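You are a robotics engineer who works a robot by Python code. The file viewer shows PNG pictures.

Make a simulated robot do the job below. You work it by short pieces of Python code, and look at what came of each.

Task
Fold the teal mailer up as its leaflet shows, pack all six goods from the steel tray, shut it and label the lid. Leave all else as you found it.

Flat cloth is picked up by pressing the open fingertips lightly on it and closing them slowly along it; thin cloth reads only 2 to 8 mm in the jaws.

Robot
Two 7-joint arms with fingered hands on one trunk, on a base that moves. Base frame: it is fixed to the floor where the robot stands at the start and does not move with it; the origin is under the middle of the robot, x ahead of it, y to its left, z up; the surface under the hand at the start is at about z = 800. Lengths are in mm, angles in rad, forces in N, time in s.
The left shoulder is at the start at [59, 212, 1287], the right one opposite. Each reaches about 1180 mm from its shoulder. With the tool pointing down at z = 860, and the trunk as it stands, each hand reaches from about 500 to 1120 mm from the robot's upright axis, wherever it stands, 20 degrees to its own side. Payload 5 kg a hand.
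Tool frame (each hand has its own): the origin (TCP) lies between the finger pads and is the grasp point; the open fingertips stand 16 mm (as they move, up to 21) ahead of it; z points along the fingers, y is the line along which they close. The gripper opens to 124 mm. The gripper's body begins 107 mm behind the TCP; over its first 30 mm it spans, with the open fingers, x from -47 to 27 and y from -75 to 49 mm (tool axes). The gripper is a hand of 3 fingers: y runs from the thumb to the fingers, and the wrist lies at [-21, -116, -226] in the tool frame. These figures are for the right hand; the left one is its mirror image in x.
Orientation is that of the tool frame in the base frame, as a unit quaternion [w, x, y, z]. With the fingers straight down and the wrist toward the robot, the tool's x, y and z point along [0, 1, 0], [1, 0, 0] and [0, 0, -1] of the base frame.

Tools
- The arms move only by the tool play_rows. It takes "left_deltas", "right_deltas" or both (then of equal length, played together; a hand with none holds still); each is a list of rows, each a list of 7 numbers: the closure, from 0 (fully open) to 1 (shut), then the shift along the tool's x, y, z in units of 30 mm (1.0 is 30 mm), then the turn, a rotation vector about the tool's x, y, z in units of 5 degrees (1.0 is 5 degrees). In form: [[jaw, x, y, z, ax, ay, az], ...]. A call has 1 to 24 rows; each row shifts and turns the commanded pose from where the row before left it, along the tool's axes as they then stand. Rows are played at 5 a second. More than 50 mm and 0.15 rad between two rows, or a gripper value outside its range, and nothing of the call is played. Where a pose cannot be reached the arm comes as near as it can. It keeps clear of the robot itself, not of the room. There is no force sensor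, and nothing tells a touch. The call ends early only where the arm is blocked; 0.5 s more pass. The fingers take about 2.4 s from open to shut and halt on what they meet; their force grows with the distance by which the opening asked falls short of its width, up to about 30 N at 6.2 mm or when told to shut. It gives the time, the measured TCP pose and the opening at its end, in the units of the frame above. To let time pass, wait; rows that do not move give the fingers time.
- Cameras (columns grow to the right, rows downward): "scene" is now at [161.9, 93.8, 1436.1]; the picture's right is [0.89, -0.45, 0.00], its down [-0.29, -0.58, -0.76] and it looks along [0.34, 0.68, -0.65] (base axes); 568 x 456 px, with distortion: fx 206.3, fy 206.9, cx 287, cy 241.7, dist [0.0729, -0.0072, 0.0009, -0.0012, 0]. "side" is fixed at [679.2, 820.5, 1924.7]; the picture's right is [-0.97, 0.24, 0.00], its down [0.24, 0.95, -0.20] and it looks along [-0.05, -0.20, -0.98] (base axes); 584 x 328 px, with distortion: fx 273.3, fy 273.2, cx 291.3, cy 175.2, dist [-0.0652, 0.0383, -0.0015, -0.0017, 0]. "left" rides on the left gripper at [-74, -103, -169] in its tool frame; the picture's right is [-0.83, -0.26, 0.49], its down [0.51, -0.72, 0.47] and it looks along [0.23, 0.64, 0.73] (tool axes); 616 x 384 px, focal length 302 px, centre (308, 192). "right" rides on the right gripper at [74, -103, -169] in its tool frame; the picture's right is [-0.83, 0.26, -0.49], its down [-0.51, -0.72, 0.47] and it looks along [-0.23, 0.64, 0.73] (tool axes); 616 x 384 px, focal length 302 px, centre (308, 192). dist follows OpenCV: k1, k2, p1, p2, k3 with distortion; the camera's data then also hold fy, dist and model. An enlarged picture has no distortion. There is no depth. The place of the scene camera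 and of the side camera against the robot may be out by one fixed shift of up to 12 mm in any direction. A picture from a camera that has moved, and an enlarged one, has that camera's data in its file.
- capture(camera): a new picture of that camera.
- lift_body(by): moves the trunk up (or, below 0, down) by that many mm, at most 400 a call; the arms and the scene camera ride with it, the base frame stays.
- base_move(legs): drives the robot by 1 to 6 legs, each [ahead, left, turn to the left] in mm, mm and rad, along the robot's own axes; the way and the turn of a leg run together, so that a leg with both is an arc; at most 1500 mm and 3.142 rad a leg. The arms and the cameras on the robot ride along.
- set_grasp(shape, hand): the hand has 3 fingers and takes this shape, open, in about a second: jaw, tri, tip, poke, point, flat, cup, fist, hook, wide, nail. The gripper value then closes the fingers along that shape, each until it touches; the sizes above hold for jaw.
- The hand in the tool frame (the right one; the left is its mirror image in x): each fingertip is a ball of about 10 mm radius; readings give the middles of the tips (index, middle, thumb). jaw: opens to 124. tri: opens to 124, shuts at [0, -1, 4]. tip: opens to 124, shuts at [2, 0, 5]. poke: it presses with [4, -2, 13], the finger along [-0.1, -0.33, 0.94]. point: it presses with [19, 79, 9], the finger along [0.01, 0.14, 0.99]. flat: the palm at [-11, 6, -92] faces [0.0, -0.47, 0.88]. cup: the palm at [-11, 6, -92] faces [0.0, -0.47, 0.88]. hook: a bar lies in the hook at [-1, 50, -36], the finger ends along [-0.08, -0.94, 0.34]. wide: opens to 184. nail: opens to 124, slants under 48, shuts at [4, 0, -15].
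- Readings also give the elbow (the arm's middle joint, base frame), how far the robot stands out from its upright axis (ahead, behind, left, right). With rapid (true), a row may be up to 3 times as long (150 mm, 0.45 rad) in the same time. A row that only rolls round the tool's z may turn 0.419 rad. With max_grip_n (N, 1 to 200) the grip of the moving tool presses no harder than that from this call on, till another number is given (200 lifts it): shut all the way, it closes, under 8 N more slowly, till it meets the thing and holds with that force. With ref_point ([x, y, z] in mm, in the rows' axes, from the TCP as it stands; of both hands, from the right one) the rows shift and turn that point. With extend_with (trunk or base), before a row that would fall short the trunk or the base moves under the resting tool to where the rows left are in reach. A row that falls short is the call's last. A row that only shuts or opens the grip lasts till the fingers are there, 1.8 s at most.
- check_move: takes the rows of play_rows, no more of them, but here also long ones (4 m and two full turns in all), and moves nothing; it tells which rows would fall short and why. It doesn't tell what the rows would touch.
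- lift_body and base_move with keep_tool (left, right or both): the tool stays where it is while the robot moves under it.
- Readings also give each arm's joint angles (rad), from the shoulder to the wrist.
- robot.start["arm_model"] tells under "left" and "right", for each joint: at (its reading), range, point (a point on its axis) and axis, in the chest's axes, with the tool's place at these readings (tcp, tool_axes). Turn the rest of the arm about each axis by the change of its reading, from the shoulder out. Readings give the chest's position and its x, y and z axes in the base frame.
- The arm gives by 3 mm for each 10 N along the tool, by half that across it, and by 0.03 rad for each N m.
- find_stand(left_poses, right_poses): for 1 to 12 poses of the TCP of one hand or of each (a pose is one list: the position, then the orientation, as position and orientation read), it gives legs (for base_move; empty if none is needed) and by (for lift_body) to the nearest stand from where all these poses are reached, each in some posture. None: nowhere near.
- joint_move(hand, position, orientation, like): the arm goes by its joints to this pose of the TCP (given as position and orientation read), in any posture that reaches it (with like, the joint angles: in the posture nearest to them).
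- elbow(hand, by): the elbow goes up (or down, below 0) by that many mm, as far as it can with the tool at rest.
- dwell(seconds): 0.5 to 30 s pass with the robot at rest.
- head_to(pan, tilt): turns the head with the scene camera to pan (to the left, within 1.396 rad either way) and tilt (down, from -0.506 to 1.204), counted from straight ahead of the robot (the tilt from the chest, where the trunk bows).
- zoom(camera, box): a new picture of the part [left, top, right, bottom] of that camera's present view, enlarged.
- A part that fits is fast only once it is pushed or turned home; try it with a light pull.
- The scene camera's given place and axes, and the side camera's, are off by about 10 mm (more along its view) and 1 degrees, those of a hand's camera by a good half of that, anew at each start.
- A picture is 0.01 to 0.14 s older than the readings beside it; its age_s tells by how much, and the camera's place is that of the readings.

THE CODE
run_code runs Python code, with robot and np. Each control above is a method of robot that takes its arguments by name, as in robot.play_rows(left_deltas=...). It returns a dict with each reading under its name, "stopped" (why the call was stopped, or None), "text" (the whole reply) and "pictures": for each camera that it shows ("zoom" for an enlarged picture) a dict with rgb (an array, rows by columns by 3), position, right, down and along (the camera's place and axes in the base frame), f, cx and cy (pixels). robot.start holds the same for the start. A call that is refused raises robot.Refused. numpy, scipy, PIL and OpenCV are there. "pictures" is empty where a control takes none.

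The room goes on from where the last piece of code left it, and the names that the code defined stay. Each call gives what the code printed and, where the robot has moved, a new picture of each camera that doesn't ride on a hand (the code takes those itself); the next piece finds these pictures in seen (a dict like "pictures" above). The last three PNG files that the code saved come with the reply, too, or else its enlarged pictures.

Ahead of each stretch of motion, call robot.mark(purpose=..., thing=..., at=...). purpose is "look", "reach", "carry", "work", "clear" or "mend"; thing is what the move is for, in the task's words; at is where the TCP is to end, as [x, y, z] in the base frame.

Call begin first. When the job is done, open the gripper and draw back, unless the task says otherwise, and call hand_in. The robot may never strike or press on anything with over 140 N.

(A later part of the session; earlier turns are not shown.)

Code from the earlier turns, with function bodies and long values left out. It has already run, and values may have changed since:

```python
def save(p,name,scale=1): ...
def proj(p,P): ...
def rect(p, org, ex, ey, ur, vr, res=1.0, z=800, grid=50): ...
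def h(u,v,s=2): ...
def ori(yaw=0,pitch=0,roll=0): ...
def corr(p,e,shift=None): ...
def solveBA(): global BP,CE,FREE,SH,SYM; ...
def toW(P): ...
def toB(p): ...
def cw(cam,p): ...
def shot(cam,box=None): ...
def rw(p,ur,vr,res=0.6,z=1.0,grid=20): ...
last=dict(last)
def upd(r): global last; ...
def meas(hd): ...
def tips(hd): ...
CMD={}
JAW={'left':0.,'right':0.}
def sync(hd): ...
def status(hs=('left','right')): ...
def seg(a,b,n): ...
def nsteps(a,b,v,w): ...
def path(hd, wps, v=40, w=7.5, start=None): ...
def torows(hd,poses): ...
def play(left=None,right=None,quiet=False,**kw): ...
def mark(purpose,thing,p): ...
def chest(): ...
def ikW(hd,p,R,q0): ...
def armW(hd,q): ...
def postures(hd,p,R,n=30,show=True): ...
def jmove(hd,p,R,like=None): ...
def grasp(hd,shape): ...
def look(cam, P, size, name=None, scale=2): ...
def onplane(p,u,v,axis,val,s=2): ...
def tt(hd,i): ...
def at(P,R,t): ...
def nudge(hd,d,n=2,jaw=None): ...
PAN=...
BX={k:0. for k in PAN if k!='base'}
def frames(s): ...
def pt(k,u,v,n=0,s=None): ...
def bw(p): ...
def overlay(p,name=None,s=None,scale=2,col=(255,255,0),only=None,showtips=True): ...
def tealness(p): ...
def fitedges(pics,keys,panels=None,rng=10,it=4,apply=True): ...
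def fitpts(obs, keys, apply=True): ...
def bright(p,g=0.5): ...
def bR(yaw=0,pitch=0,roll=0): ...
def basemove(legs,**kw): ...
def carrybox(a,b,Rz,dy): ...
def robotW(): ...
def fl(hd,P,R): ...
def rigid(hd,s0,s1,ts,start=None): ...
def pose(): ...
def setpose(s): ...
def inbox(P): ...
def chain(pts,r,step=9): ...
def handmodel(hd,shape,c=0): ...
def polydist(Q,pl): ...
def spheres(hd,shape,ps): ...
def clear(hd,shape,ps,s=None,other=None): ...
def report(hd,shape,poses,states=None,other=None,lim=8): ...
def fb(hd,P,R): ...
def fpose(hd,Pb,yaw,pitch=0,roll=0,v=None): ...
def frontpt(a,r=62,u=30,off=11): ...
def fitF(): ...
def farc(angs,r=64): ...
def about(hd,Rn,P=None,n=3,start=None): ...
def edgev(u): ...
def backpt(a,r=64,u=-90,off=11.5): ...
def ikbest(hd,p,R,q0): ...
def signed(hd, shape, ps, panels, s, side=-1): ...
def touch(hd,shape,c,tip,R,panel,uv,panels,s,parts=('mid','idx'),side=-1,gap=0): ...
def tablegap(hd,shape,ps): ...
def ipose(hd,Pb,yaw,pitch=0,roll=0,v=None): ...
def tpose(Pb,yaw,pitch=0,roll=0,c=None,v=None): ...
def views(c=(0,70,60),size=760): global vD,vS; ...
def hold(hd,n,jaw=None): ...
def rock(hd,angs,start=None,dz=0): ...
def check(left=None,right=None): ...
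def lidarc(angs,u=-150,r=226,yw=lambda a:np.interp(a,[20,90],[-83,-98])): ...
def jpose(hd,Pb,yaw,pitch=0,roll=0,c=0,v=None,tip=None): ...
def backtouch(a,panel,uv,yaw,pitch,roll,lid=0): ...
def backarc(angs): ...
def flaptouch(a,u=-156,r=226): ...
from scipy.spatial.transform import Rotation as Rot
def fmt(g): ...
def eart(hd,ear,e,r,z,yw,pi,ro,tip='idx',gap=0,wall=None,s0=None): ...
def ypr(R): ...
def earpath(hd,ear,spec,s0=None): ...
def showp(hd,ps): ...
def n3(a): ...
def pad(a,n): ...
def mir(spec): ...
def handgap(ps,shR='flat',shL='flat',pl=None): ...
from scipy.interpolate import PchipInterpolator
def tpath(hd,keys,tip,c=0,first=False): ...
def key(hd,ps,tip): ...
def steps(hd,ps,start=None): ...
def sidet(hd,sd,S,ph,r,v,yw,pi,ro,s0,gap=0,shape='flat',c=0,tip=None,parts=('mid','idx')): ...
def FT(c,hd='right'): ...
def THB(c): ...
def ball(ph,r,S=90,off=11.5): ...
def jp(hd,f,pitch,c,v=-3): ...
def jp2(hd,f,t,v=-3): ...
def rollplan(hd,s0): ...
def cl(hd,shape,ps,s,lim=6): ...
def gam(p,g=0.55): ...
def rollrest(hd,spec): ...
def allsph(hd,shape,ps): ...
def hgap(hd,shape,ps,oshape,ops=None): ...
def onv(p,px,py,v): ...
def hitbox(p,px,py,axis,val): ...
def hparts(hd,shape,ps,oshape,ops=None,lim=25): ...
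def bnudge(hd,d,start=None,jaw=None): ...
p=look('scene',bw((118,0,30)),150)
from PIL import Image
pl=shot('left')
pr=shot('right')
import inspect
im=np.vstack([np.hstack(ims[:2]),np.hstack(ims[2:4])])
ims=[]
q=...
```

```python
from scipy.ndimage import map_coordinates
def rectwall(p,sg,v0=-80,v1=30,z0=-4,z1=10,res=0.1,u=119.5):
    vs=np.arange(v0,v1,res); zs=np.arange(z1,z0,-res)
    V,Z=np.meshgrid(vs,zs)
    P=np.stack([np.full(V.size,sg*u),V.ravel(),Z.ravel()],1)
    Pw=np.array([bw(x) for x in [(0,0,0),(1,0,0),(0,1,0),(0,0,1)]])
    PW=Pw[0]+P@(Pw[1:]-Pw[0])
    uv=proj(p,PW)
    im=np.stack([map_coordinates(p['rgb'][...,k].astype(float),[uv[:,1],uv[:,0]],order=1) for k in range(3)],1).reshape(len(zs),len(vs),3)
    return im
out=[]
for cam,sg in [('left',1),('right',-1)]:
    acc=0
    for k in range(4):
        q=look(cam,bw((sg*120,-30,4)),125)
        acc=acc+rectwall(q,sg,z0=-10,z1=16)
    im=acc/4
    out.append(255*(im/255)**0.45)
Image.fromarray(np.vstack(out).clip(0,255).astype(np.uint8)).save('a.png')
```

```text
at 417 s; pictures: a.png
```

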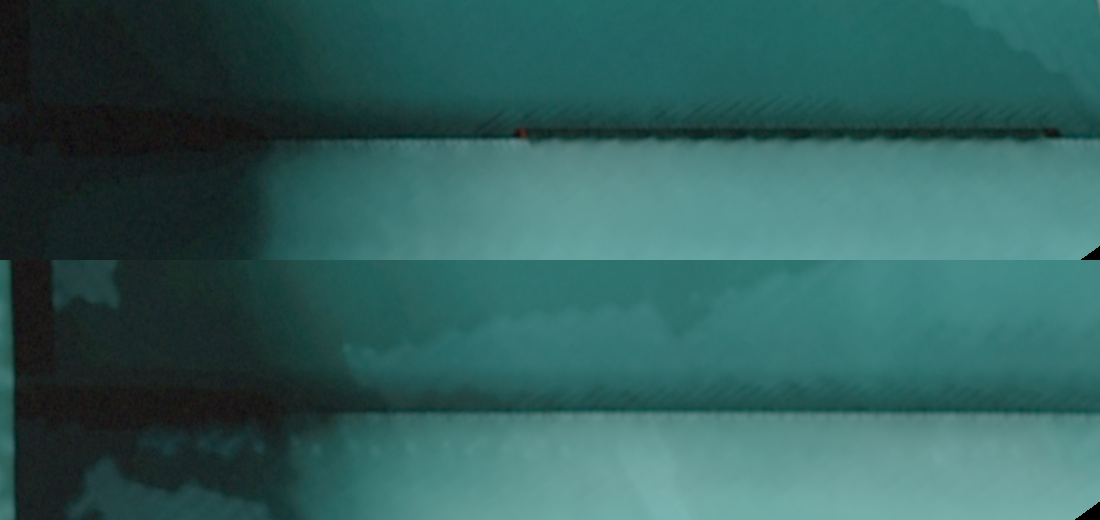

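```python
def foot(cam='left',sg=1,n=2):
    acc=0
    for k in range(n):
        q=look(cam,bw((sg*120,-30,4)),125)
        acc=acc+rectwall(q,sg,z0=-6,z1=12)
    return 255*(acc/n/255)**0.45
out=[foot()]
mark('work','teal mailer',bw((161,-8,80)))
s0=(CMD['right'][0],CMD['right'][1],JAW['right'])
play(right=[bnudge('right',d,s0) for d in [(2,0,-14),(3,0,-26),(3.5,0,-34),(4,0,-40),(4,0,-40)]])
out.append(foot())
p=look('scene',bw((118,0,50)),150); save(gam(p,0.6),'b.png')
Image.fromarray(np.vstack(out).clip(0,255).astype(np.uint8)).save('a.png')
```

```text
right p [ 151.8 -250.5   82.4] ypr [88.9 23.3 -0.8] err [-1.1 -0.6 10.9] [0.8 1.3 0.1] w 58.1 jaw elb [ 566. -622.  283.] q [ 1.1   1.   -0.97  1.82  2.1  -1.01 -1.3 ]
   tips [[115.2, -258.5, 93.0], [114.4, -234.4, 95.5], [185.8, -251.0, 64.5]] tool [[8.7, 37.7, 4.6], [-15.4, 39.8, 3.1], [-0.1, -38.3, 3.0]]
at 419 s; pictures: scene, side, b.png, a.png
```

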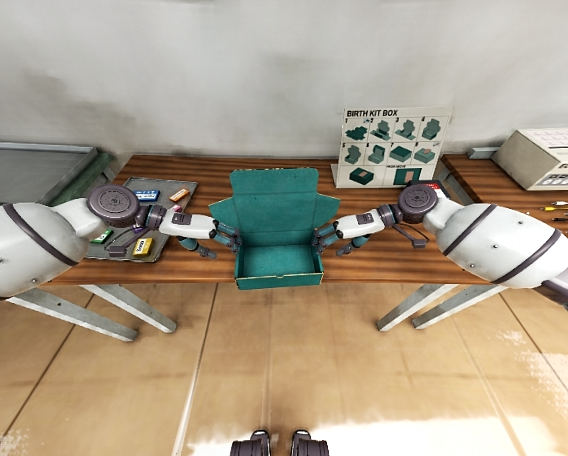

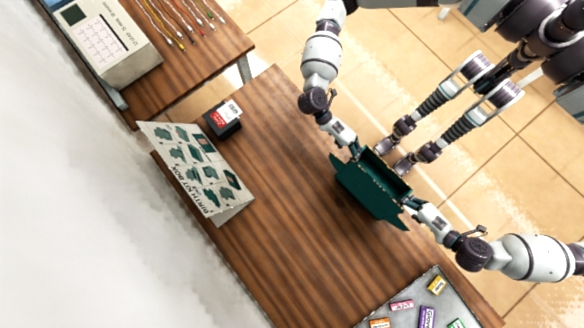

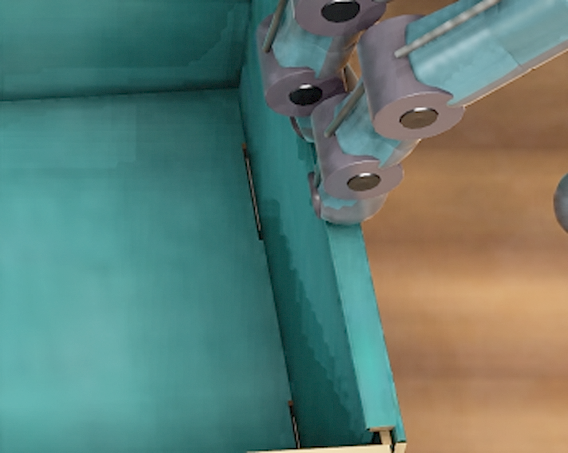

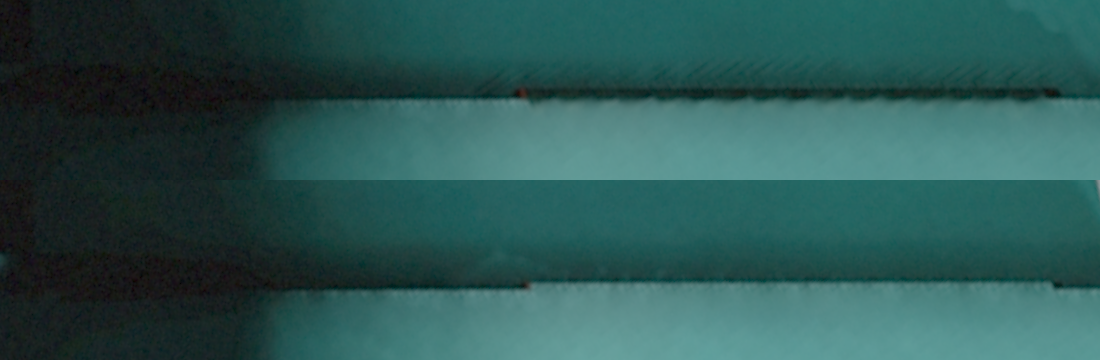

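```python
mark('clear','teal mailer',bw((161,-8,112)))
s0=(CMD['right'][0],CMD['right'][1],JAW['right'])
play(right=[bnudge('right',d,s0) for d in [(0,0,12),(0,0,28),(0,0,40)]])
out.append(foot())
out.append(foot('right',-1))
p=look('scene',bw((0,0,50)),330); save(gam(p,0.6),'b.png')
Image.fromarray(np.vstack(out).clip(0,255).astype(np.uint8)).save('a.png')
```

```text
right p [ 153.5 -251.2  110.5] ypr [88.6 21.6 -0.1] err [ 0.6 -1.2 -1. ] [ 0.  -0.4 -0. ] w 55.2 jaw elb [ 570. -613.  300.] q [ 1.15  1.02 -0.97  1.85  2.09 -1.03 -1.22]
   tips [[117.2, -258.5, 119.5], [117.9, -234.6, 119.4], [188.0, -251.9, 93.6]] tool [[8.2, 36.9, 4.9], [-15.7, 36.8, 5.0], [-0.1, -38.3, 3.0]]
at 420 s; pictures: scene, side, b.png, a.png
```

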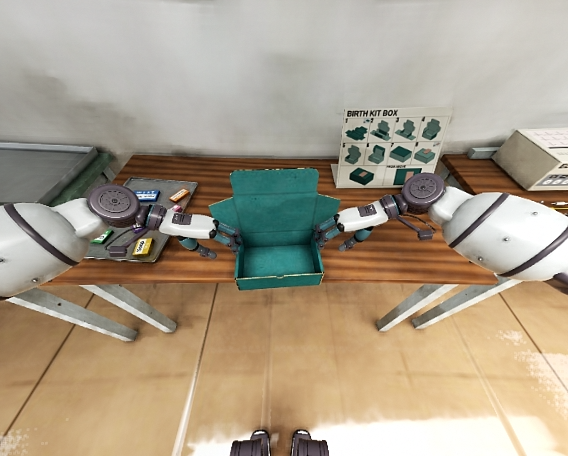

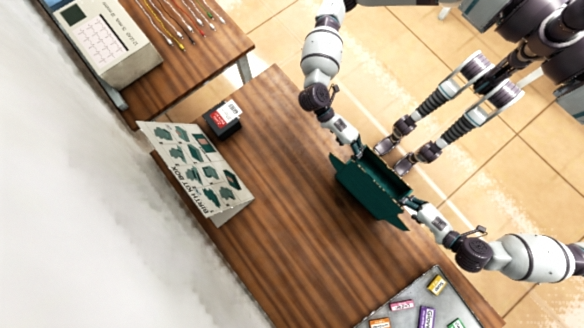

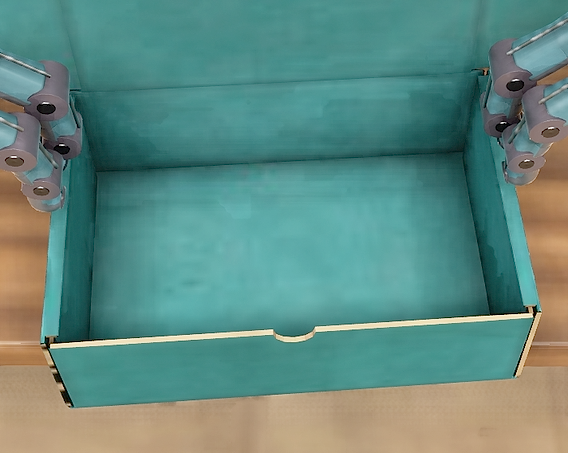

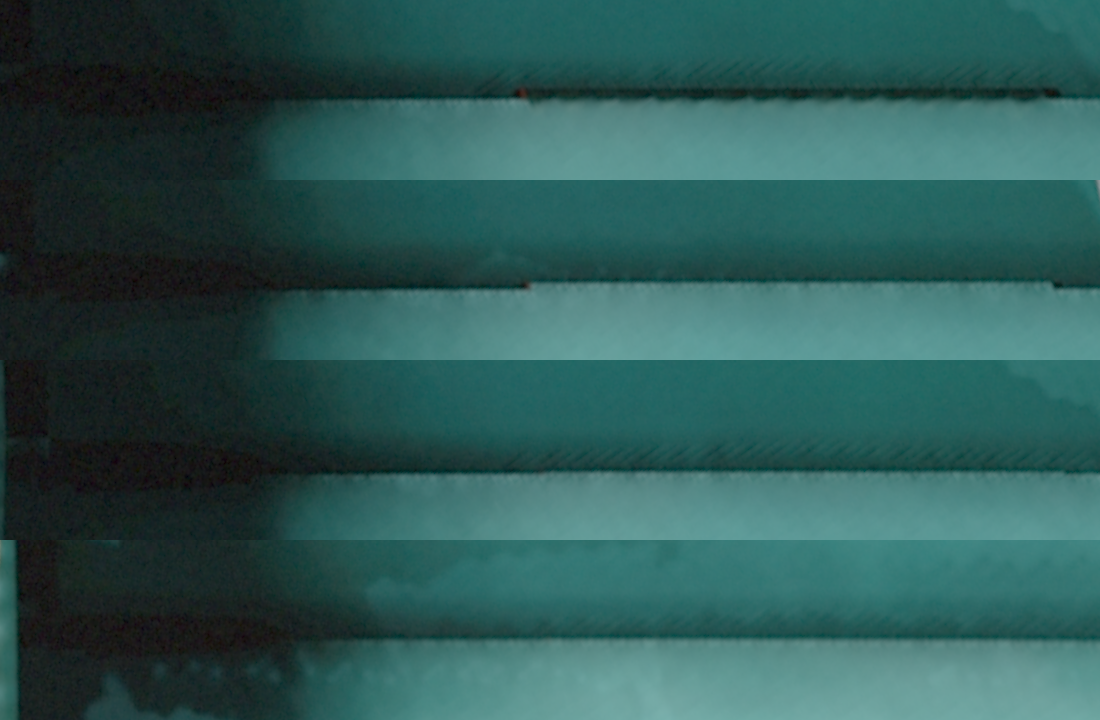

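```python
gS=look('scene',(-520,20,15),520); save(gS,'a.png')
gD=look('side',(-500,-20,15),480); save(gD,'b.png')
print(gS['position'],gD['position'])
```

```text
[ -27.24 -599.55  617.34] [  71.73  131.41 1120.64]
at 420 s; pictures: a.png, b.png
```

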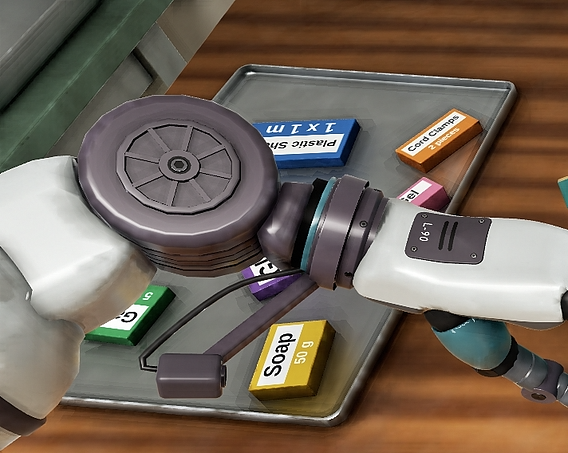

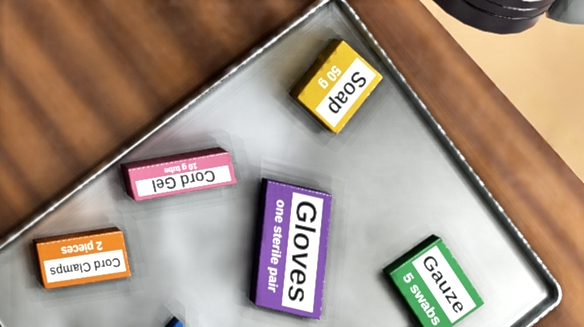

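```python
G0={'soap':(-470,-115),'gauze':(-630,-50),'gloves':(-525,10),'gel':(-420,25),'clamps':(-405,135),'sheet':(-545,150)}
def look2(cam,P,size):
    p=shot(cam); c=proj(p,P)[0]; d=np.dot(np.asarray(P)-p['position'],p['along']); hw=p['f']*size/d/2
    H,Wd=p['rgb'].shape[:2]; hh=hw*H/Wd
    c=np.array([np.clip(c[0],hw,Wd-hw),np.clip(c[1],hh,H-hh)])
    return shot(cam,[c[0]-hw,c[1]-hh,c[0]+hw,c[1]+hh])
GD={k:look2('side',(*v,15),230) for k,v in G0.items()}
GS={k:look2('scene',(*v,15),200) for k,v in G0.items()}
ks=list(G0)
Image.fromarray(np.vstack([np.hstack([GD[ks[2*i]]['rgb'],GD[ks[2*i+1]]['rgb']]) for i in range(3)])).save('a.png')
Image.fromarray(np.vstack([np.hstack([GS[k]['rgb'] for k in r]) for r in (('soap','gauze'),('clamps','sheet'))])).save('b.png')
print(GD['soap']['rgb'].shape,GS['soap']['rgb'].shape)
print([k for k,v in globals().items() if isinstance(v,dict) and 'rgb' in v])
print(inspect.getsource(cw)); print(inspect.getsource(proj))
```

```text
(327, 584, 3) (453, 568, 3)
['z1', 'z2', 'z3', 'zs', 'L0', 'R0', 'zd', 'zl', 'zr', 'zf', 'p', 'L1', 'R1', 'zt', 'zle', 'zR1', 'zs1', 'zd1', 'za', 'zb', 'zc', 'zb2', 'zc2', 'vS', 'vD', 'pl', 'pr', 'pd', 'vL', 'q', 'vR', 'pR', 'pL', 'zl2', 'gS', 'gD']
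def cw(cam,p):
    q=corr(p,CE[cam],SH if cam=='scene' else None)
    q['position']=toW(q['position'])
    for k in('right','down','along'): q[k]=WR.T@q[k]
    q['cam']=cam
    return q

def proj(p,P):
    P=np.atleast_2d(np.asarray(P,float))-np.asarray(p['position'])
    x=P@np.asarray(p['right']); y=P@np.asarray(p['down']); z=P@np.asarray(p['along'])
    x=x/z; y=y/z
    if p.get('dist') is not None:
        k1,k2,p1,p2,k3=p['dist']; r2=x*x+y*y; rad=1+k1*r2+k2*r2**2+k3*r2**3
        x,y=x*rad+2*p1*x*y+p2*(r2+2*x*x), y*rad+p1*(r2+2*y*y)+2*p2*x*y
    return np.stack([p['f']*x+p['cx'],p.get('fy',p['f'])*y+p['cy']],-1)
at 420 s; pictures: a.png, b.png
```

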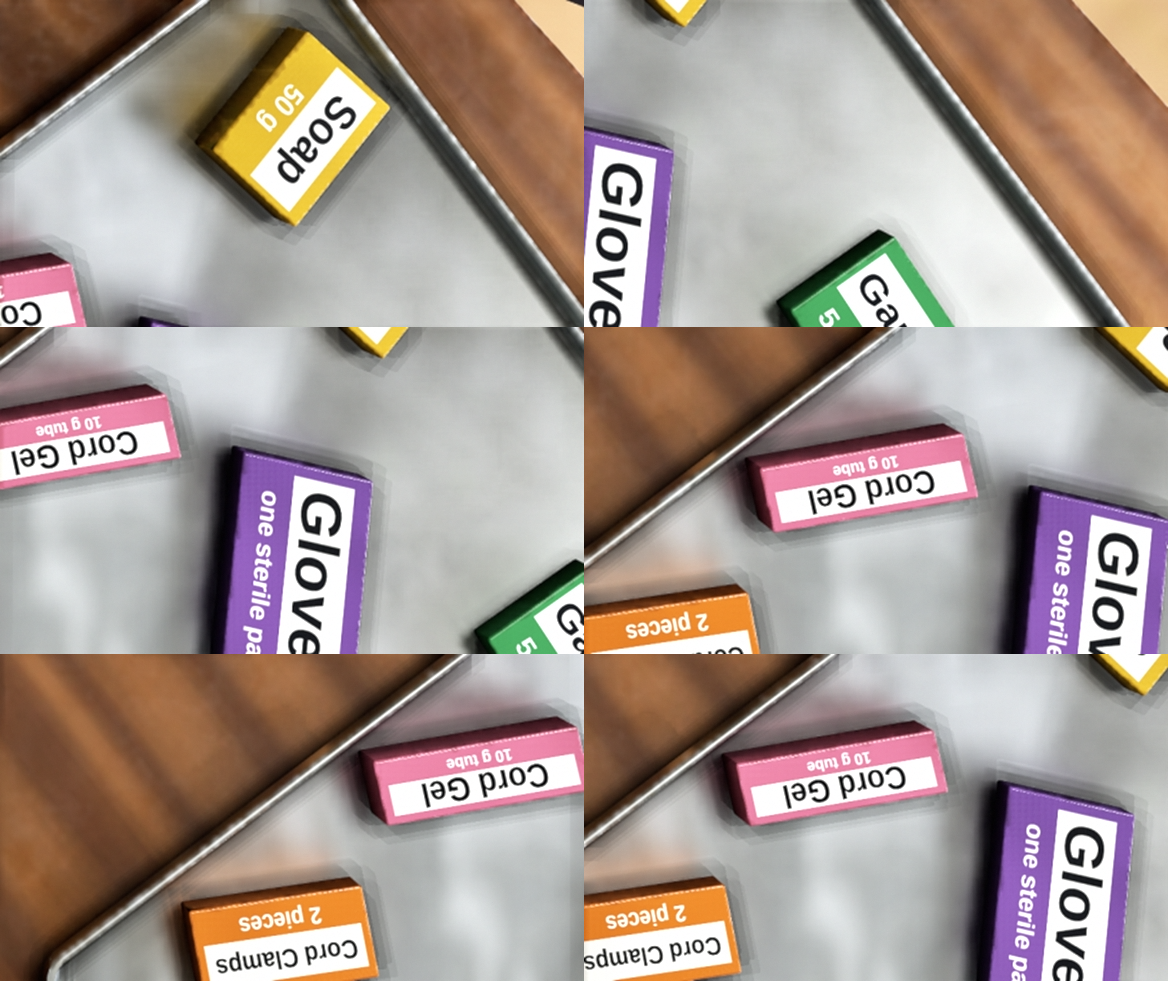

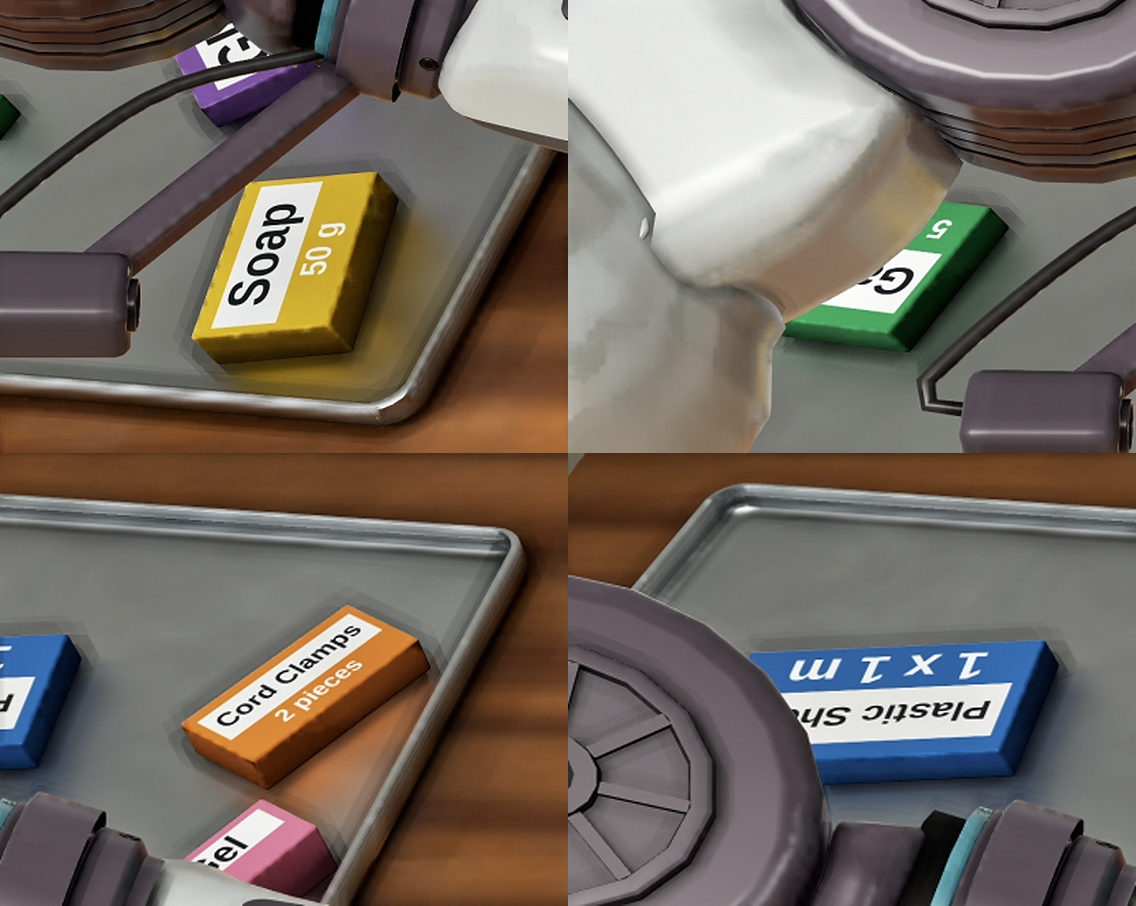

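```python
save(gD,'a.png',2)
im=rect(gD,(0,0),(1,0),(0,1),(-720,-330),(-200,220),res=0.5,z=22,grid=50)
im2=rect(gS,(0,0),(1,0),(0,1),(-720,-330),(-200,220),res=0.5,z=22,grid=50)
Image.fromarray(np.hstack([im,im2])).save('b.png')
```

```text
at 420 s; pictures: a.png, b.png
```

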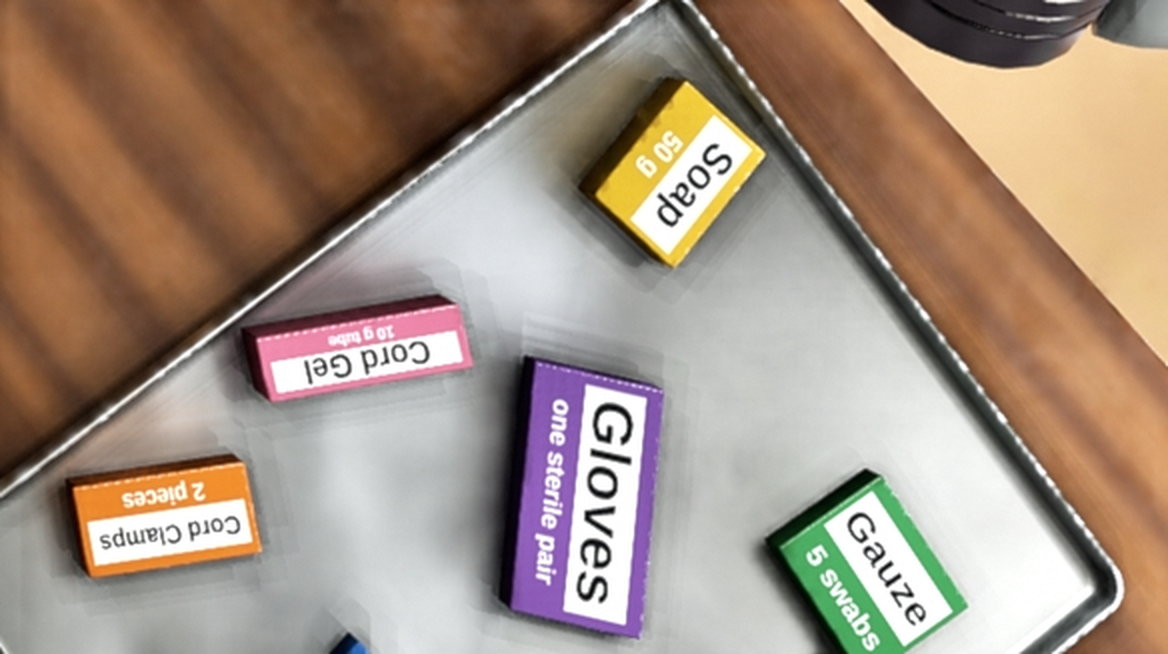

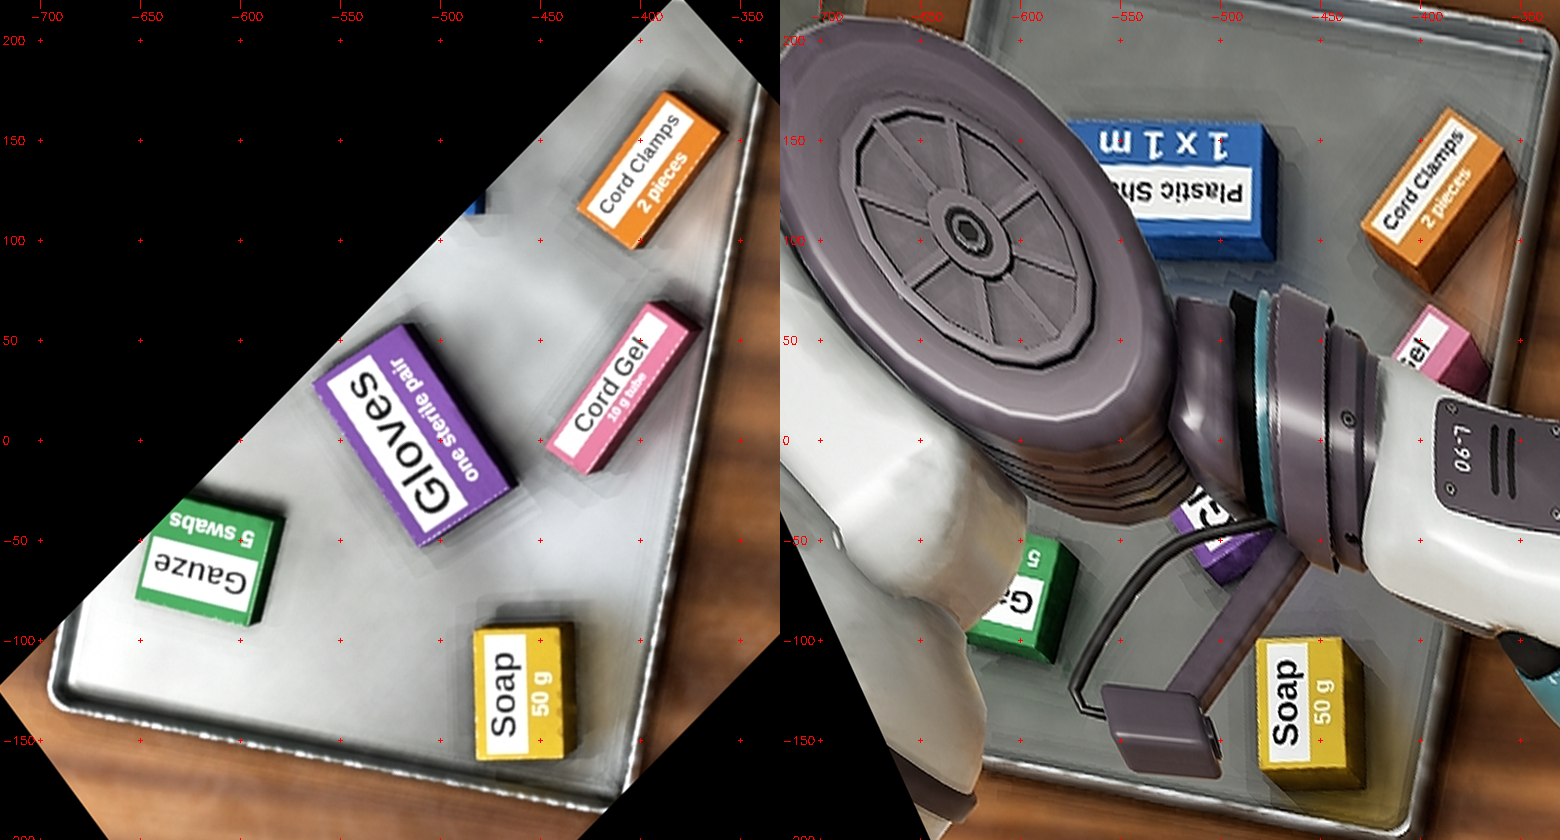

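```python
from scipy.optimize import least_squares
ZT=2.0
def cub(g):
    x,y,a,L,Wd,H=g[:6]; c,s=np.cos(np.radians(a)),np.sin(np.radians(a))
    z0=g[6] if len(g)>6 else ZT
    o=[]
    for z in (z0+H,z0):
        for sx,sy in((-1,-1),(1,-1),(1,1),(-1,1)):
            o.append((x+sx*L/2*c-sy*Wd/2*s,y+sx*L/2*s+sy*Wd/2*c,z))
    return np.array(o)
def fitcub(g0,obs,prior=(0,0,0,0.02,0.02,0.02),ret=False):
    # obs: (pic,px,py,'t'/'b'); corner = nearest projected at start
    idx=[]
    for p,u,v,tb in obs:
        q=proj(p,cub(g0)); rng=range(4) if tb=='t' else range(4,8)
        idx.append(min(rng,key=lambda i:np.hypot(q[i,0]-u,q[i,1]-v)))
    def f(g):
        C=cub(list(g)+list(g0[6:])); r=[]
        for (p,u,v,tb),i in zip(obs,idx):
            d=np.dot(C[i]-p['position'],p['along'])/p['f']
            r+=list((proj(p,C[i])[0]-[u,v])*d)
        return np.r_[r,(g-np.array(g0[:6]))*prior]
    s=least_squares(f,np.array(g0[:6],float))
    return s.x.round(1),np.abs(s.fun).max().round(1)
GI={'soap':(-461,-127,90,65,43,20),'gauze':(-620,-58,-10,58,58,16),'gloves':(-515,3,122,98,52,20),'gel':(-412,27,55,88,26,24),'clamps':(-397,135,52,76,36,18),'sheet':(-535,132,0,110,55,20)}
oD={'soap':[(684,82,'t'),(765,154,'t'),(673,267,'t'),(592,194,'t'),(669,77,'b'),(579,186,'b')],
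'gel':[(256,343,'t'),(458,303,'t'),(472,366,'t'),(270,402,'t'),(243,327,'b'),(440,295,'b')],
'clamps':[(75,493,'t'),(245,462,'t'),(261,551,'t'),(90,579,'t'),(66,478,'b'),(233,454,'b')],
'gloves':[(536,365,'t'),(663,391,'t'),(640,638,'t'),(511,609,'t'),(526,356,'b'),(501,596,'b')],
'gauze':[(882,476,'t'),(967,606,'t'),(779,545,'t'),(867,468,'b'),(766,538,'b')]}
oS={'soap':[(247,183,'t'),(377,171,'t'),(331,323,'t'),(192,339,'t'),(397,204,'b'),(352,351,'b'),(216,363,'b')],
'clamps':[(182,272,'t'),(346,152,'t'),(416,188,'t'),(258,312,'t'),(429,214,'b'),(270,335,'b')],
'sheet':[(476,188,'t'),(431,299,'t'),(490,212,'b'),(445,322,'b')],
'gauze':[(421,203,'t'),(320,325,'t'),(440,224,'b'),(339,351,'b')]}
for k in GI:
    if k in oD: print(k,'side ',*fitcub(GI[k],[(gD,*h(u,v),t) for u,v,t in oD[k]]))
    if k in oS: print(k,'scene',*fitcub(GI[k],[(GS[k],u,v,t) for u,v,t in oS[k]]))
for k in('z1','z2','z3','zs','zt'):
    print(k,globals()[k].get('cam'),np.round(globals()[k]['position']),globals()[k]['f'])
```

```text
soap side  [-464.2 -128.1   91.2   64.6   43.6   12.9] 0.5
soap scene [-462.5 -128.8   91.4   64.2   43.4   16. ] 1.2
gauze side  [-624.1  -61.7  -14.5   58.2   54.4   10.1] 0.2
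gauze scene [-623.7  -60.7  -13.9   58.    55.    11.5] 1.0
gloves side  [-520.2    1.1  123.4   97.6   53.9   11.1] 0.8
gel side  [-413.1   25.6   54.8   88.8   24.8   17.9] 1.2
clamps side  [-399.3  135.1   53.7   73.8   34.3   14.4] 1.0
clamps scene [-398.6  135.7   54.    73.3   35.8   11.6] 0.7
sheet scene [-541.5  141.6   -0.9  110.    56.9   10.5] 0.2
z1 side [  72.  131. 1121.] 2497.2
z2 scene [ -36. -677.  655.] 1784.5
z3 side [  72.  131. 1121.] 2335.1
zs scene [ -27. -600.  617.] 2805.2
zt left [-330. -307.  227.] 4226.4
at 420 s; pictures: none, as the robot has not moved
```

```python
for k,v in handmodel('right','jaw',0.5).items(): print(k,np.round(v).astype(int).tolist())
print(last['right_joint angles'],last['left_joint angles'])
```

```text
palm [[8, 42, -97, 21], [7, 30, -105, 21], [5, 19, -112, 21], [4, 7, -120, 21], [2, -5, -127, 21], [1, -17, -135, 21], [-1, -28, -142, 21], [-2, -40, -150, 21], [-16, 46, -97, 21], [-16, 34, -105, 21], [-17, 21, -112, 21], [-17, 9, -120, 21], [-17, -3, -127, 21], [-17, -15, -135, 21], [-18, -28, -142, 21], [-18, -40, -150, 21]]
wrist [[-21, -70, -168, 40], [-21, -80, -179, 40], [-21, -90, -190, 40], [-45, -116, -226, 52], [-28, -116, -226, 52], [-12, -116, -226, 52], [5, -116, -226, 52]]
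cam [[78, -110, -178, 24], [70, -112, -185, 10], [58, -112, -189, 10], [45, -112, -192, 10], [32, -112, -196, 10], [20, -112, -200, 10]]
idx [[13, 52, -90, 12], [13, 55, -82, 12], [12, 57, -73, 12], [12, 60, -65, 12], [11, 62, -56, 12], [11, 65, -48, 12], [11, 65, -48, 12], [11, 62, -40, 12], [10, 59, -32, 12], [10, 56, -25, 12], [10, 53, -17, 12], [10, 53, -17, 10], [10, 50, -11, 10], [10, 46, -5, 10], [9, 43, 1, 10], [9, 40, 7, 10]]
th [[3, -35, -120, 20], [3, -37, -112, 20], [2, -39, -103, 20], [2, -42, -95, 20], [1, -44, -87, 20], [1, -46, -79, 20], [0, -48, -70, 20], [0, -50, -62, 20], [0, -50, -62, 13], [0, -50, -55, 13], [0, -49, -47, 13], [0, -48, -40, 13], [0, -48, -32, 13], [0, -47, -25, 13], [0, -47, -25, 11], [0, -45, -17, 11], [0, -44, -10, 11], [0, -42, -2, 11], [0, -41, 6, 11]]
mid [[-16, 57, -92, 12], [-16, 60, -84, 12], [-16, 62, -75, 12], [-16, 65, -67, 12], [-16, 67, -58, 12], [-16, 70, -50, 12], [-16, 70, -50, 12], [-16, 66, -43, 12], [-16, 63, -37, 12], [-16, 60, -30, 12], [-16, 57, -24, 12], [-16, 54, -17, 12], [-16, 54, -17, 10], [-16, 50, -11, 10], [-16, 47, -5, 10], [-16, 43, 1, 10], [-16, 40, 7, 10]]
[1.148, 1.018, -0.972, 1.854, 2.086, -1.03, -1.22] [1.033, 1.126, -0.908, 1.965, 2.054, -0.874, -1.143]
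at 420 s; pictures: none, as the robot has not moved
```

```python
BX0=dict(BX)
BX.update(x=0,y=-150,yaw=-5,B=89,dL=0)
UP=('lid','tuck','dL','dR','B','SL','SR','spL','spR','F')
def parts(hd,ps,s,panels=UP,shape='jaw'):
    F=frames(s); out={}
    for k,(C,r) in spheres(hd,shape,ps).items():
        for n in panels:
            R,t=F[n]; out[k,n]=polydist((C-t)@R,PAN[n][3])-r-1.3
    return out
def loc(k,P,s):
    R,t=frames(s)[k]; return (np.asarray(P)-t)@R
def optI(th,x0,phi=0,brace=True,d=55,sT=108,pref=(20,15)):
    s={**BX,'dR':th,'dL':th,'lid':phi}
    def mk(x): return (bw(x[:3]),bR(*x[3:6]),x[6])
    def f(x):
        ps=mk(x); M=handmodel('right','jaw',x[6])
        T=loc('dR',ps[0]+ps[1]@THB(x[6]),s); Mi=loc('lid',ps[0]+ps[1]@(FT(x[6])+[-12,0,0]),s)
        r=[(T[2]+11.5)*3,(T[0]-117-d)*0.5,(T[1]-163-sT)*0.15,(Mi[2]-11.5)*3,(Mi[0]-97)*0.2,(x[4]-pref[0])*0.15,(x[5]-pref[1])*0.15,max(0,Mi[1]-163-148)]
        for (k,n),g in parts('right',ps,s,('lid','tuck','dR','spR')).items():
            lim=np.full(len(g),4.0)
            if k in('th','mid','idx'): lim[-1]=-2; lim[-2]=0; lim[-3]=2
            r+=list(np.minimum(g-lim,0)*1.0)
        return np.array(r)
    o=least_squares(f,x0,x_scale=[10,10,10,5,5,5,.1],bounds=([-1e3]*6+[0],[1e3]*6+[1]))
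    ps=mk(o.x); x=o.x
    T=loc('dR',ps[0]+ps[1]@THB(x[6]),s); Mi=loc('lid',ps[0]+ps[1]@(FT(x[6])+[-12,0,0]),s)
    print(th,x.round(2),'T',(T-[117,163,0]).round(0),'M',(Mi-[0,163,0]).round(0),cl('right','jaw',ps,s,5))
    return x
x=np.array([135,76,205,110,20,15,0.55]); XI={}
for th in (0,15,30,45,60,75,90):
    x=optI(th,x); XI[th]=x
    q,e,m=ikbest('right',bw(x[:3]),bR(*x[3:6]),np.array(last['right_joint angles'])); print('   R',q.round(2),round(e,4),round(m,2))
    q,e,m=ikbest('left',bw(x[:3]*[-1,1,1]),bR(-x[3],x[4],-x[5]),np.array(last['left_joint angles'])); print('   L',q.round(2),round(e,4),round(m,2))
```

```text
0 [142.51  78.08 213.92 121.16  19.52  -5.36   0.57] T [ 55. 116. -12.] M [104. 140.  12.] {'palm-tuck': 4.1, 'th-dR': -0.9, 'mid-lid': 0.0, 'mid-tuck': 3.4}
   R [ 1.54  0.6  -0.99  1.22  2.12 -1.66 -1.54] 0.0 0.35
   L [ 1.5   0.64 -0.94  1.24  2.1  -1.67 -1.52] 0.0 0.34
15 [139.79  69.84 214.15 109.2   17.54  -6.6    0.57] T [ 54. 117. -12.] M [101. 139.  12.] {'palm-tuck': 4.3, 'th-dR': -0.9, 'mid-lid': -0.0, 'mid-tuck': 3.3}
   R [ 1.48  0.7  -0.96  1.41  2.06 -1.43 -1.36] 0.0 0.57
   L [ 1.44  0.74 -0.91  1.43  2.05 -1.44 -1.35] 0.0005 0.57
30 [136.18  62.04 211.05  98.03  22.07  -9.92   0.56] T [ 54. 111. -12.] M [ 99. 140.  12.] {'th-dR': -0.9, 'mid-lid': -0.1, 'mid-tuck': 3.1}
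   R [ 1.38  0.8  -0.93  1.57  2.05 -1.17 -1.26] 0.0 0.81
   L [ 1.33  0.83 -0.86  1.59  2.03 -1.18 -1.24] 0.0 0.82
45 [130.45  55.08 209.93  86.89  23.83 -12.27   0.56] T [ 55. 109. -12.] M [ 97. 140.  12.] {'th-dR': -1.1, 'mid-lid': -0.2, 'mid-tuck': 3.2}
   R [ 1.33  0.89 -0.93  1.74  1.95 -0.91 -1.08] 0.0 0.78
   L [ 1.27  0.92 -0.87  1.76  1.94 -0.92 -1.07] 0.0 0.76
60 [123.76  49.52 212.9   75.9   29.54 -12.58   0.56] T [ 55. 108. -12.] M [ 96. 147.  12.] {'th-dR': -1.4, 'mid-lid': -0.3, 'mid-tuck': 2.4}
   R [ 1.27  0.97 -0.96  1.86  1.86 -0.64 -0.9 ] 0.0 0.65
   L [ 1.21  1.   -0.89  1.88  1.85 -0.64 -0.9 ] 0.0 0.63
75 [116.49  45.67 212.57  64.71  34.52 -11.34   0.58] T [ 55. 106. -12.] M [ 96. 148.  12.] {'th-dR': -1.7, 'mid-lid': -0.3, 'mid-tuck': 2.3}
   R [ 1.29  1.03 -1.07  1.97  1.59 -0.37 -0.55] 0.0001 0.55
   L [ 1.24  1.07 -1.01  1.98  1.59 -0.37 -0.55] 0.0 0.53
90 [108.94  43.73 212.02  52.15  39.68  -8.06   0.62] T [ 55. 104. -12.] M [ 97. 148.  12.] {'th-dR': -2.1, 'mid-lid': -0.3, 'mid-tuck': 2.3}
   R [ 1.11  1.   -0.92  2.06  0.91 -0.33  0.13] 0.0009 0.46
   L [ 1.03  1.03 -0.83  2.07  0.92 -0.34  0.11] 0.0 0.44
at 420 s; pictures: none, as the robot has not moved
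```

```python
GD_={'sheet':dict(p=(-540,141.6),yaw=-1,w=57,L=106,H=10.5),'gloves':dict(p=(-520,1),yaw=-56.6,w=54,L=98,H=11),
'gauze':dict(p=(-624,-61),yaw=-14,w=55,L=58,H=11),'soap':dict(p=(-463.5,-128.5),yaw=-88.7,w=43.5,L=64,H=14.5),
'clamps':dict(p=(-399,135.5),yaw=54,w=35,L=73.5,H=13),'gel':dict(p=(-413,25.6),yaw=54.8,w=25,L=89,H=18)}
q0=np.array(last['left_joint angles'])
for k,g in GD_.items():
    for z in(16,120):
        q,e,m=ikbest('left',np.array([*g['p'],z]),ori(g['yaw'],1.5,0),q0); print(k,z,q.round(2),round(e,4),round(m,2))
PL={'sheet':(50,0,2.6),'gloves':(-56,0,2.6),'gauze':(73,0,13.1),'soap':(7,0,13.5),'clamps':(-67,0,13.6),'gel':(-30,0,28)}
for k,g in GD_.items():
    for v in(-10,-5,0):
        c=1-(g['w']+10)/124
        ps=(bw((PL[k][0],v,PL[k][2]+15)),bR(0,1.5,0),c)
        print(k,v,cl('left','jaw',ps,BX,12))
    q,e,m=ikbest('left',ps[0],ps[1],q0); print('   ',q.round(2),round(e,4),round(m,2))
```

```text
sheet 16 [ 1.39  0.88 -1.07  0.96  1.17 -0.74  0.15] 0.0 0.93
sheet 120 [ 1.48  0.95 -1.04  1.09  1.15 -0.89  0.19] 0.0 1.05
gloves 16 [ 1.2   1.04 -0.88  1.12  1.84 -1.05 -1.11] 0.0 0.96
gloves 120 [ 1.27  1.1  -0.81  1.23  1.79 -1.17 -0.98] 0.0 0.84
gauze 16 [ 0.98  1.33 -0.89  1.44  1.49 -0.59 -0.14] 0.0 1.07
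gauze 120 [ 1.02  1.42 -0.79  1.54  1.5  -0.73 -0.08] 0.0 0.97
soap 16 [ 1.09  1.16 -0.89  1.42  1.96 -1.23 -1.46] 0.0004 0.77
soap 120 [ 1.18  1.23 -0.85  1.52  1.98 -1.33 -1.34] 0.0003 0.67
clamps 16 [ 1.26  0.54 -0.72  1.11  0.21 -1.47  1.34] 0.0001 0.54
clamps 120 [ 1.39  0.63 -0.82  1.22  0.35 -1.6   1.35] 0.0001 0.4
gel 16 [ 1.04  0.71 -0.64  1.51  0.23 -1.63  1.43] 0.0008 0.38
gel 120 [ 1.21  0.81 -0.75  1.61  0.39 -1.75  1.46] 0.0 0.25
sheet -10 {'idx-base': -0.3, 'idx-table': 1.7, 'th-base': -2.5, 'th-F': -1.5, 'th-table': -0.5, 'mid-base': -0.3, 'mid-B': 9.6, 'mid-table': 1.7}
sheet -5 {'idx-base': -0.3, 'idx-B': 9.5, 'idx-table': 1.7, 'th-base': -2.5, 'th-F': 3.5, 'th-table': -0.5, 'mid-base': -0.3, 'mid-B': 4.6, 'mid-lid': 8.5, 'mid-table': 1.7}
sheet 0 {'idx-base': -0.3, 'idx-B': 4.5, 'idx-lid': 9.1, 'idx-table': 1.7, 'th-base': -2.5, 'th-F': 8.5, 'th-table': -0.5, 'mid-base': -0.3, 'mid-B': -0.4, 'mid-lid': 3.7, 'mid-table': 1.7}
    [ 1.    0.36 -0.98  1.91  0.14 -1.58  1.03] 0.0008 0.43
gloves -10 {'idx-base': -0.3, 'idx-table': 1.7, 'th-base': -2.5, 'th-F': -1.0, 'th-table': -0.5, 'mid-base': -0.3, 'mid-B': 10.4, 'mid-table': 1.7}
gloves -5 {'idx-base': -0.3, 'idx-B': 10.3, 'idx-table': 1.7, 'th-base': -2.5, 'th-F': 4.0, 'th-table': -0.5, 'mid-base': -0.3, 'mid-B': 5.4, 'mid-lid': 9.1, 'mid-table': 1.7}
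gloves 0 {'idx-base': -0.3, 'idx-B': 5.3, 'idx-lid': 9.7, 'idx-table': 1.7, 'th-base': -2.5, 'th-F': 9.0, 'th-table': -0.5, 'mid-base': -0.3, 'mid-B': 0.4, 'mid-lid': 4.3, 'mid-table': 1.7}
    [ 0.98  0.58 -0.94  2.    0.25 -1.48  1.02] 0.0003 0.51
gauze -10 {'idx-base': 10.2, 'th-base': 8.0, 'th-F': 0.0, 'th-table': 10.0, 'mid-base': 10.2, 'mid-B': 10.3, 'mid-lid': 10.6}
gauze -5 {'idx-base': 10.2, 'idx-B': 10.2, 'idx-lid': 10.9, 'th-base': 8.0, 'th-F': 4.8, 'th-table': 10.0, 'mid-base': 10.2, 'mid-B': 5.3, 'mid-lid': 5.6}
gauze 0 {'idx-base': 10.2, 'idx-B': 5.2, 'idx-lid': 6.1, 'th-base': 8.0, 'th-F': 9.7, 'th-table': 10.0, 'mid-base': 10.2, 'mid-B': 0.3, 'mid-lid': 0.7}
    [ 1.03  0.32 -0.99  1.89  0.13 -1.61  1.04] 0.0 0.4
soap -10 {'idx-base': 10.4, 'th-base': 8.5, 'th-F': 2.4, 'th-table': 10.5, 'mid-base': 10.4}
soap -5 {'idx-base': 10.4, 'th-base': 8.5, 'th-F': 7.2, 'th-table': 10.5, 'mid-base': 10.4, 'mid-B': 8.5, 'mid-lid': 8.7}
soap 0 {'idx-base': 10.4, 'idx-B': 8.4, 'idx-lid': 9.0, 'th-base': 8.5, 'th-F': 12.0, 'th-table': 10.5, 'mid-base': 10.4, 'mid-B': 3.5, 'mid-lid': 3.8}
    [ 1.02  0.46 -0.97  1.96  0.2  -1.56  1.03] 0.0006 0.45
clamps -10 {'idx-base': 10.4, 'th-base': 8.8, 'th-F': 3.6, 'th-table': 10.8, 'mid-base': 10.4}
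clamps -5 {'idx-base': 10.4, 'th-base': 8.8, 'th-F': 8.4, 'th-table': 10.8, 'mid-base': 10.4, 'mid-B': 10.8, 'mid-lid': 11.0}
clamps 0 {'idx-base': 10.4, 'idx-B': 10.7, 'idx-lid': 11.3, 'th-base': 8.8, 'th-table': 10.8, 'mid-base': 10.4, 'mid-B': 5.8, 'mid-lid': 6.1}
    [ 1.    0.61 -0.94  2.02  0.29 -1.48  1.03] 0.0003 0.49
gel -10 {}
gel -5 {}
gel 0 {'mid-B': 11.6, 'mid-lid': 8.8}
    [ 1.04  0.54 -0.96  2.01  0.27 -1.55  1.04] 0.0005 0.46
at 420 s; pictures: none, as the robot has not moved
```

```python
BX.update(BX0)
views((BX['x'],BX['y']+30,100),520) if False else None
pS=look('scene',bw((0,30,120)),520); pD=look('side',bw((0,30,120)),620)
s=fitedges([pS,pD],['x','y','yaw','lid','tuck','dL','dR','F'],panels=['F','lid','tuck','dL','dR'],apply=False)
overlay(pS,'a.png',s,only=['F','lid','tuck','dL','dR','spL','spR'])
def flow(hd,keys,v=42,w=7.5,start=None):
    """keys: (pW,yaw,pitch,roll,c[,v]) in W; smooth path through them from the commanded pose"""
    p0,R0,c0=start or (CMD[hd][0],CMD[hd][1],JAW[hd])
    X=[np.r_[p0,ypr(R0),c0]]; t=[0.]
    for k in keys:
        x=np.r_[np.array(k[0],float),k[1:5]]; a=X[-1]
        ang=np.degrees(Rot.from_matrix(ori(*x[3:6])@ori(*a[3:6]).T).magnitude())
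        t.append(t[-1]+max(np.linalg.norm(x[:3]-a[:3])/(k[5] if len(k)>5 else v),ang/w,abs(x[6]-a[6])/0.08,0.5)); X.append(x)
    X=np.array(X); t=np.array(t)
    f=PchipInterpolator(t,X,axis=0) if len(X)>2 else (lambda s:X[0]+np.outer(s,X[1]-X[0])/t[1])
    ss=np.linspace(0,t[-1],400); Y=f(ss)
    Rs=Rot.from_matrix([ori(*y[3:6]) for y in Y])
    d=np.max([np.diff(ss),np.linalg.norm(np.diff(Y[:,:3],axis=0),axis=1)/47,np.degrees((Rs[1:]*Rs[:-1].inv()).magnitude())/8.2],axis=0)
    T=np.r_[0,np.cumsum(d)]; n=int(np.ceil(T[-1]-1e-6))
    Y=f(np.interp(np.arange(1,n+1)*T[-1]/n,T,ss))
    out=[]; cp=c0
    for i,y in enumerate(Y):
        c=float(y[6])
        if i<n-1 and (abs(c-cp)<0.027 or (0<abs(X[-1,6]-c)<0.027)): c=cp if abs(c-cp)<0.027 else float(X[-1,6])
        out.append((y[:3],ori(*y[3:6]),c)); cp=c
    return out
def bk(Pb,yaw,pitch,roll,c,*v): return (bw(Pb),yaw+BX['yaw'],pitch,roll,c,*v)
print(inbox(CMD['right'][0]),inbox(CMD['left'][0]))
```

```text
fit {'x': -8.8, 'y': -239.2, 'yaw': -1.5, 'lid': -0.4, 'tuck': 2.5, 'dL': 3.2, 'dR': 1.0, 'F': 92.2} n [99, 123] med 0.23
[162.91  -6.64 111.52] [-160.2    -6.25  109.52]
at 420 s; pictures: a.png
```

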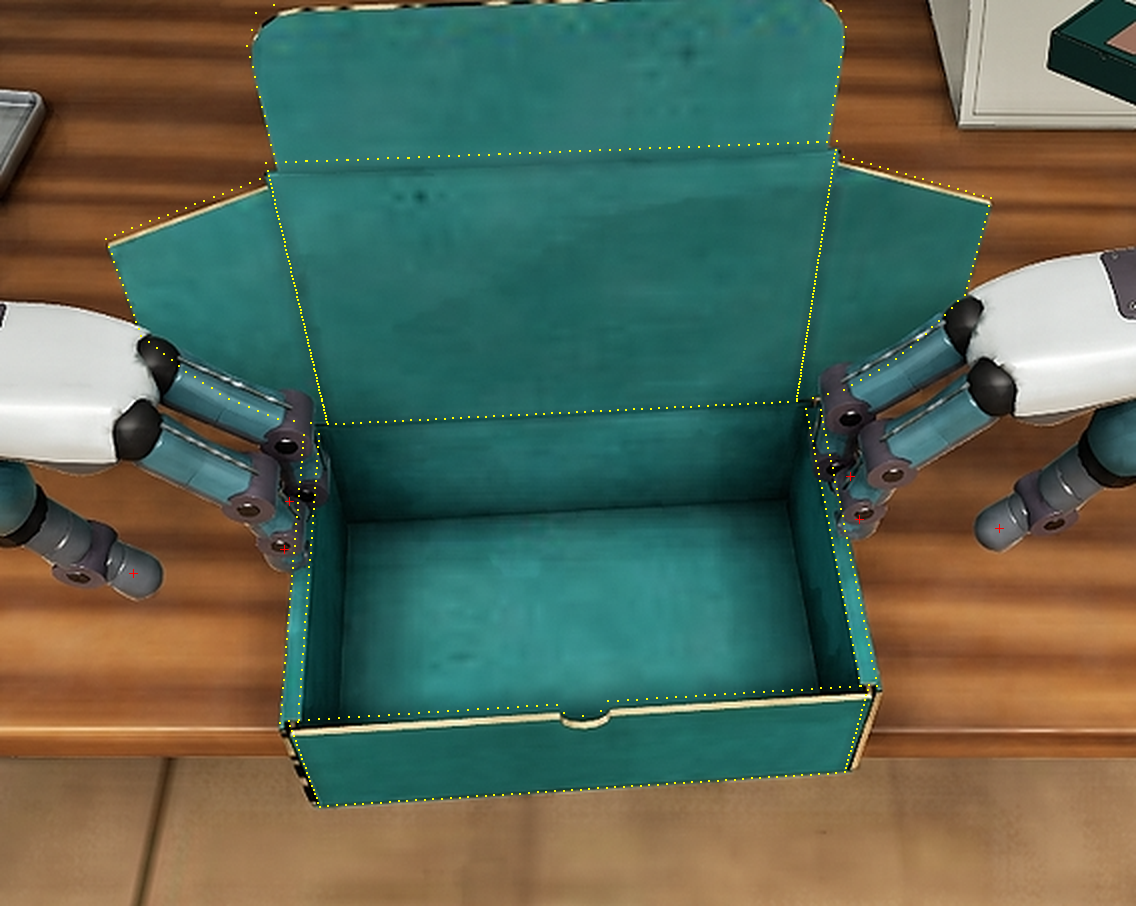

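```python
BX.update(x=-8.8,y=-239.2,yaw=-1.5,F=89.5,dL=3,dR=1,tuck=2,lid=-0.4)
Rr=flow('right',[bk((136,-8,100),90,16,0,0.55,28),bk((125,-8,68),90,8,0,0.62,22)])
Rr+=path('right',[(None,None,1.0)],start=Rr[-1])
g=GD_['sheet']
Ll=flow('left',[((-270,-225,150),-78,16,0,0.5),((-440,-40,160),-35,6,0,0.42),((*g['p'],95),g['yaw'],1.5,0,1-(g['w']+24)/124)])
report('right','jaw',Rr); report('left','jaw',Ll,lim=25); print(len(Rr),len(Ll),steps('right',Rr),steps('left',Ll))
# slide
S0=(BX['x'],BX['y'],BX['yaw']); S1=(0,-150,-5)
JAWs=JAW['right']; JAW['right']=1.0
Rs=rigid('right',S0,S1,[0.1,0.3,0.52,0.74,0.92,1.0],start=Rr[-1][:2]); JAW['right']=JAWs
Rall=Rr+[Rr[-1]]*2+Rs
print(len(Rall),check(left=Ll,right=Rall))
```

```text
right 8 rows: th-SR -6@7, idx-IR -5@7, mid-IR -5@7, th-eFR -2@7, mid-eBR -2@7, idx-eFR -2@7, th-IR 1@7, idx-SR 2@7, mid-SR 2@7, th-spR 3@7, mid-eFR 4@7, th-eBR 5@7, idx-spR 5@7, mid-spR 5@7
left 14 rows: 
8 14 [(25, 5.1), (17, 4.6), (20, 4.3), (0, 0.0), (0, 0.0), (0, 0.0), (0, 0.0), (0, 0.0)] [(45, 5.3), (42, 5.6), (36, 6.1), (37, 6.8), (41, 7.3), (44, 7.6), (46, 7.6), (44, 7.4), (41, 7.0), (40, 6.7), (41, 6.6), (42, 6.5), (43, 6.4), (44, 6.3)]
16 True
at 420 s; pictures: scene, side
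```

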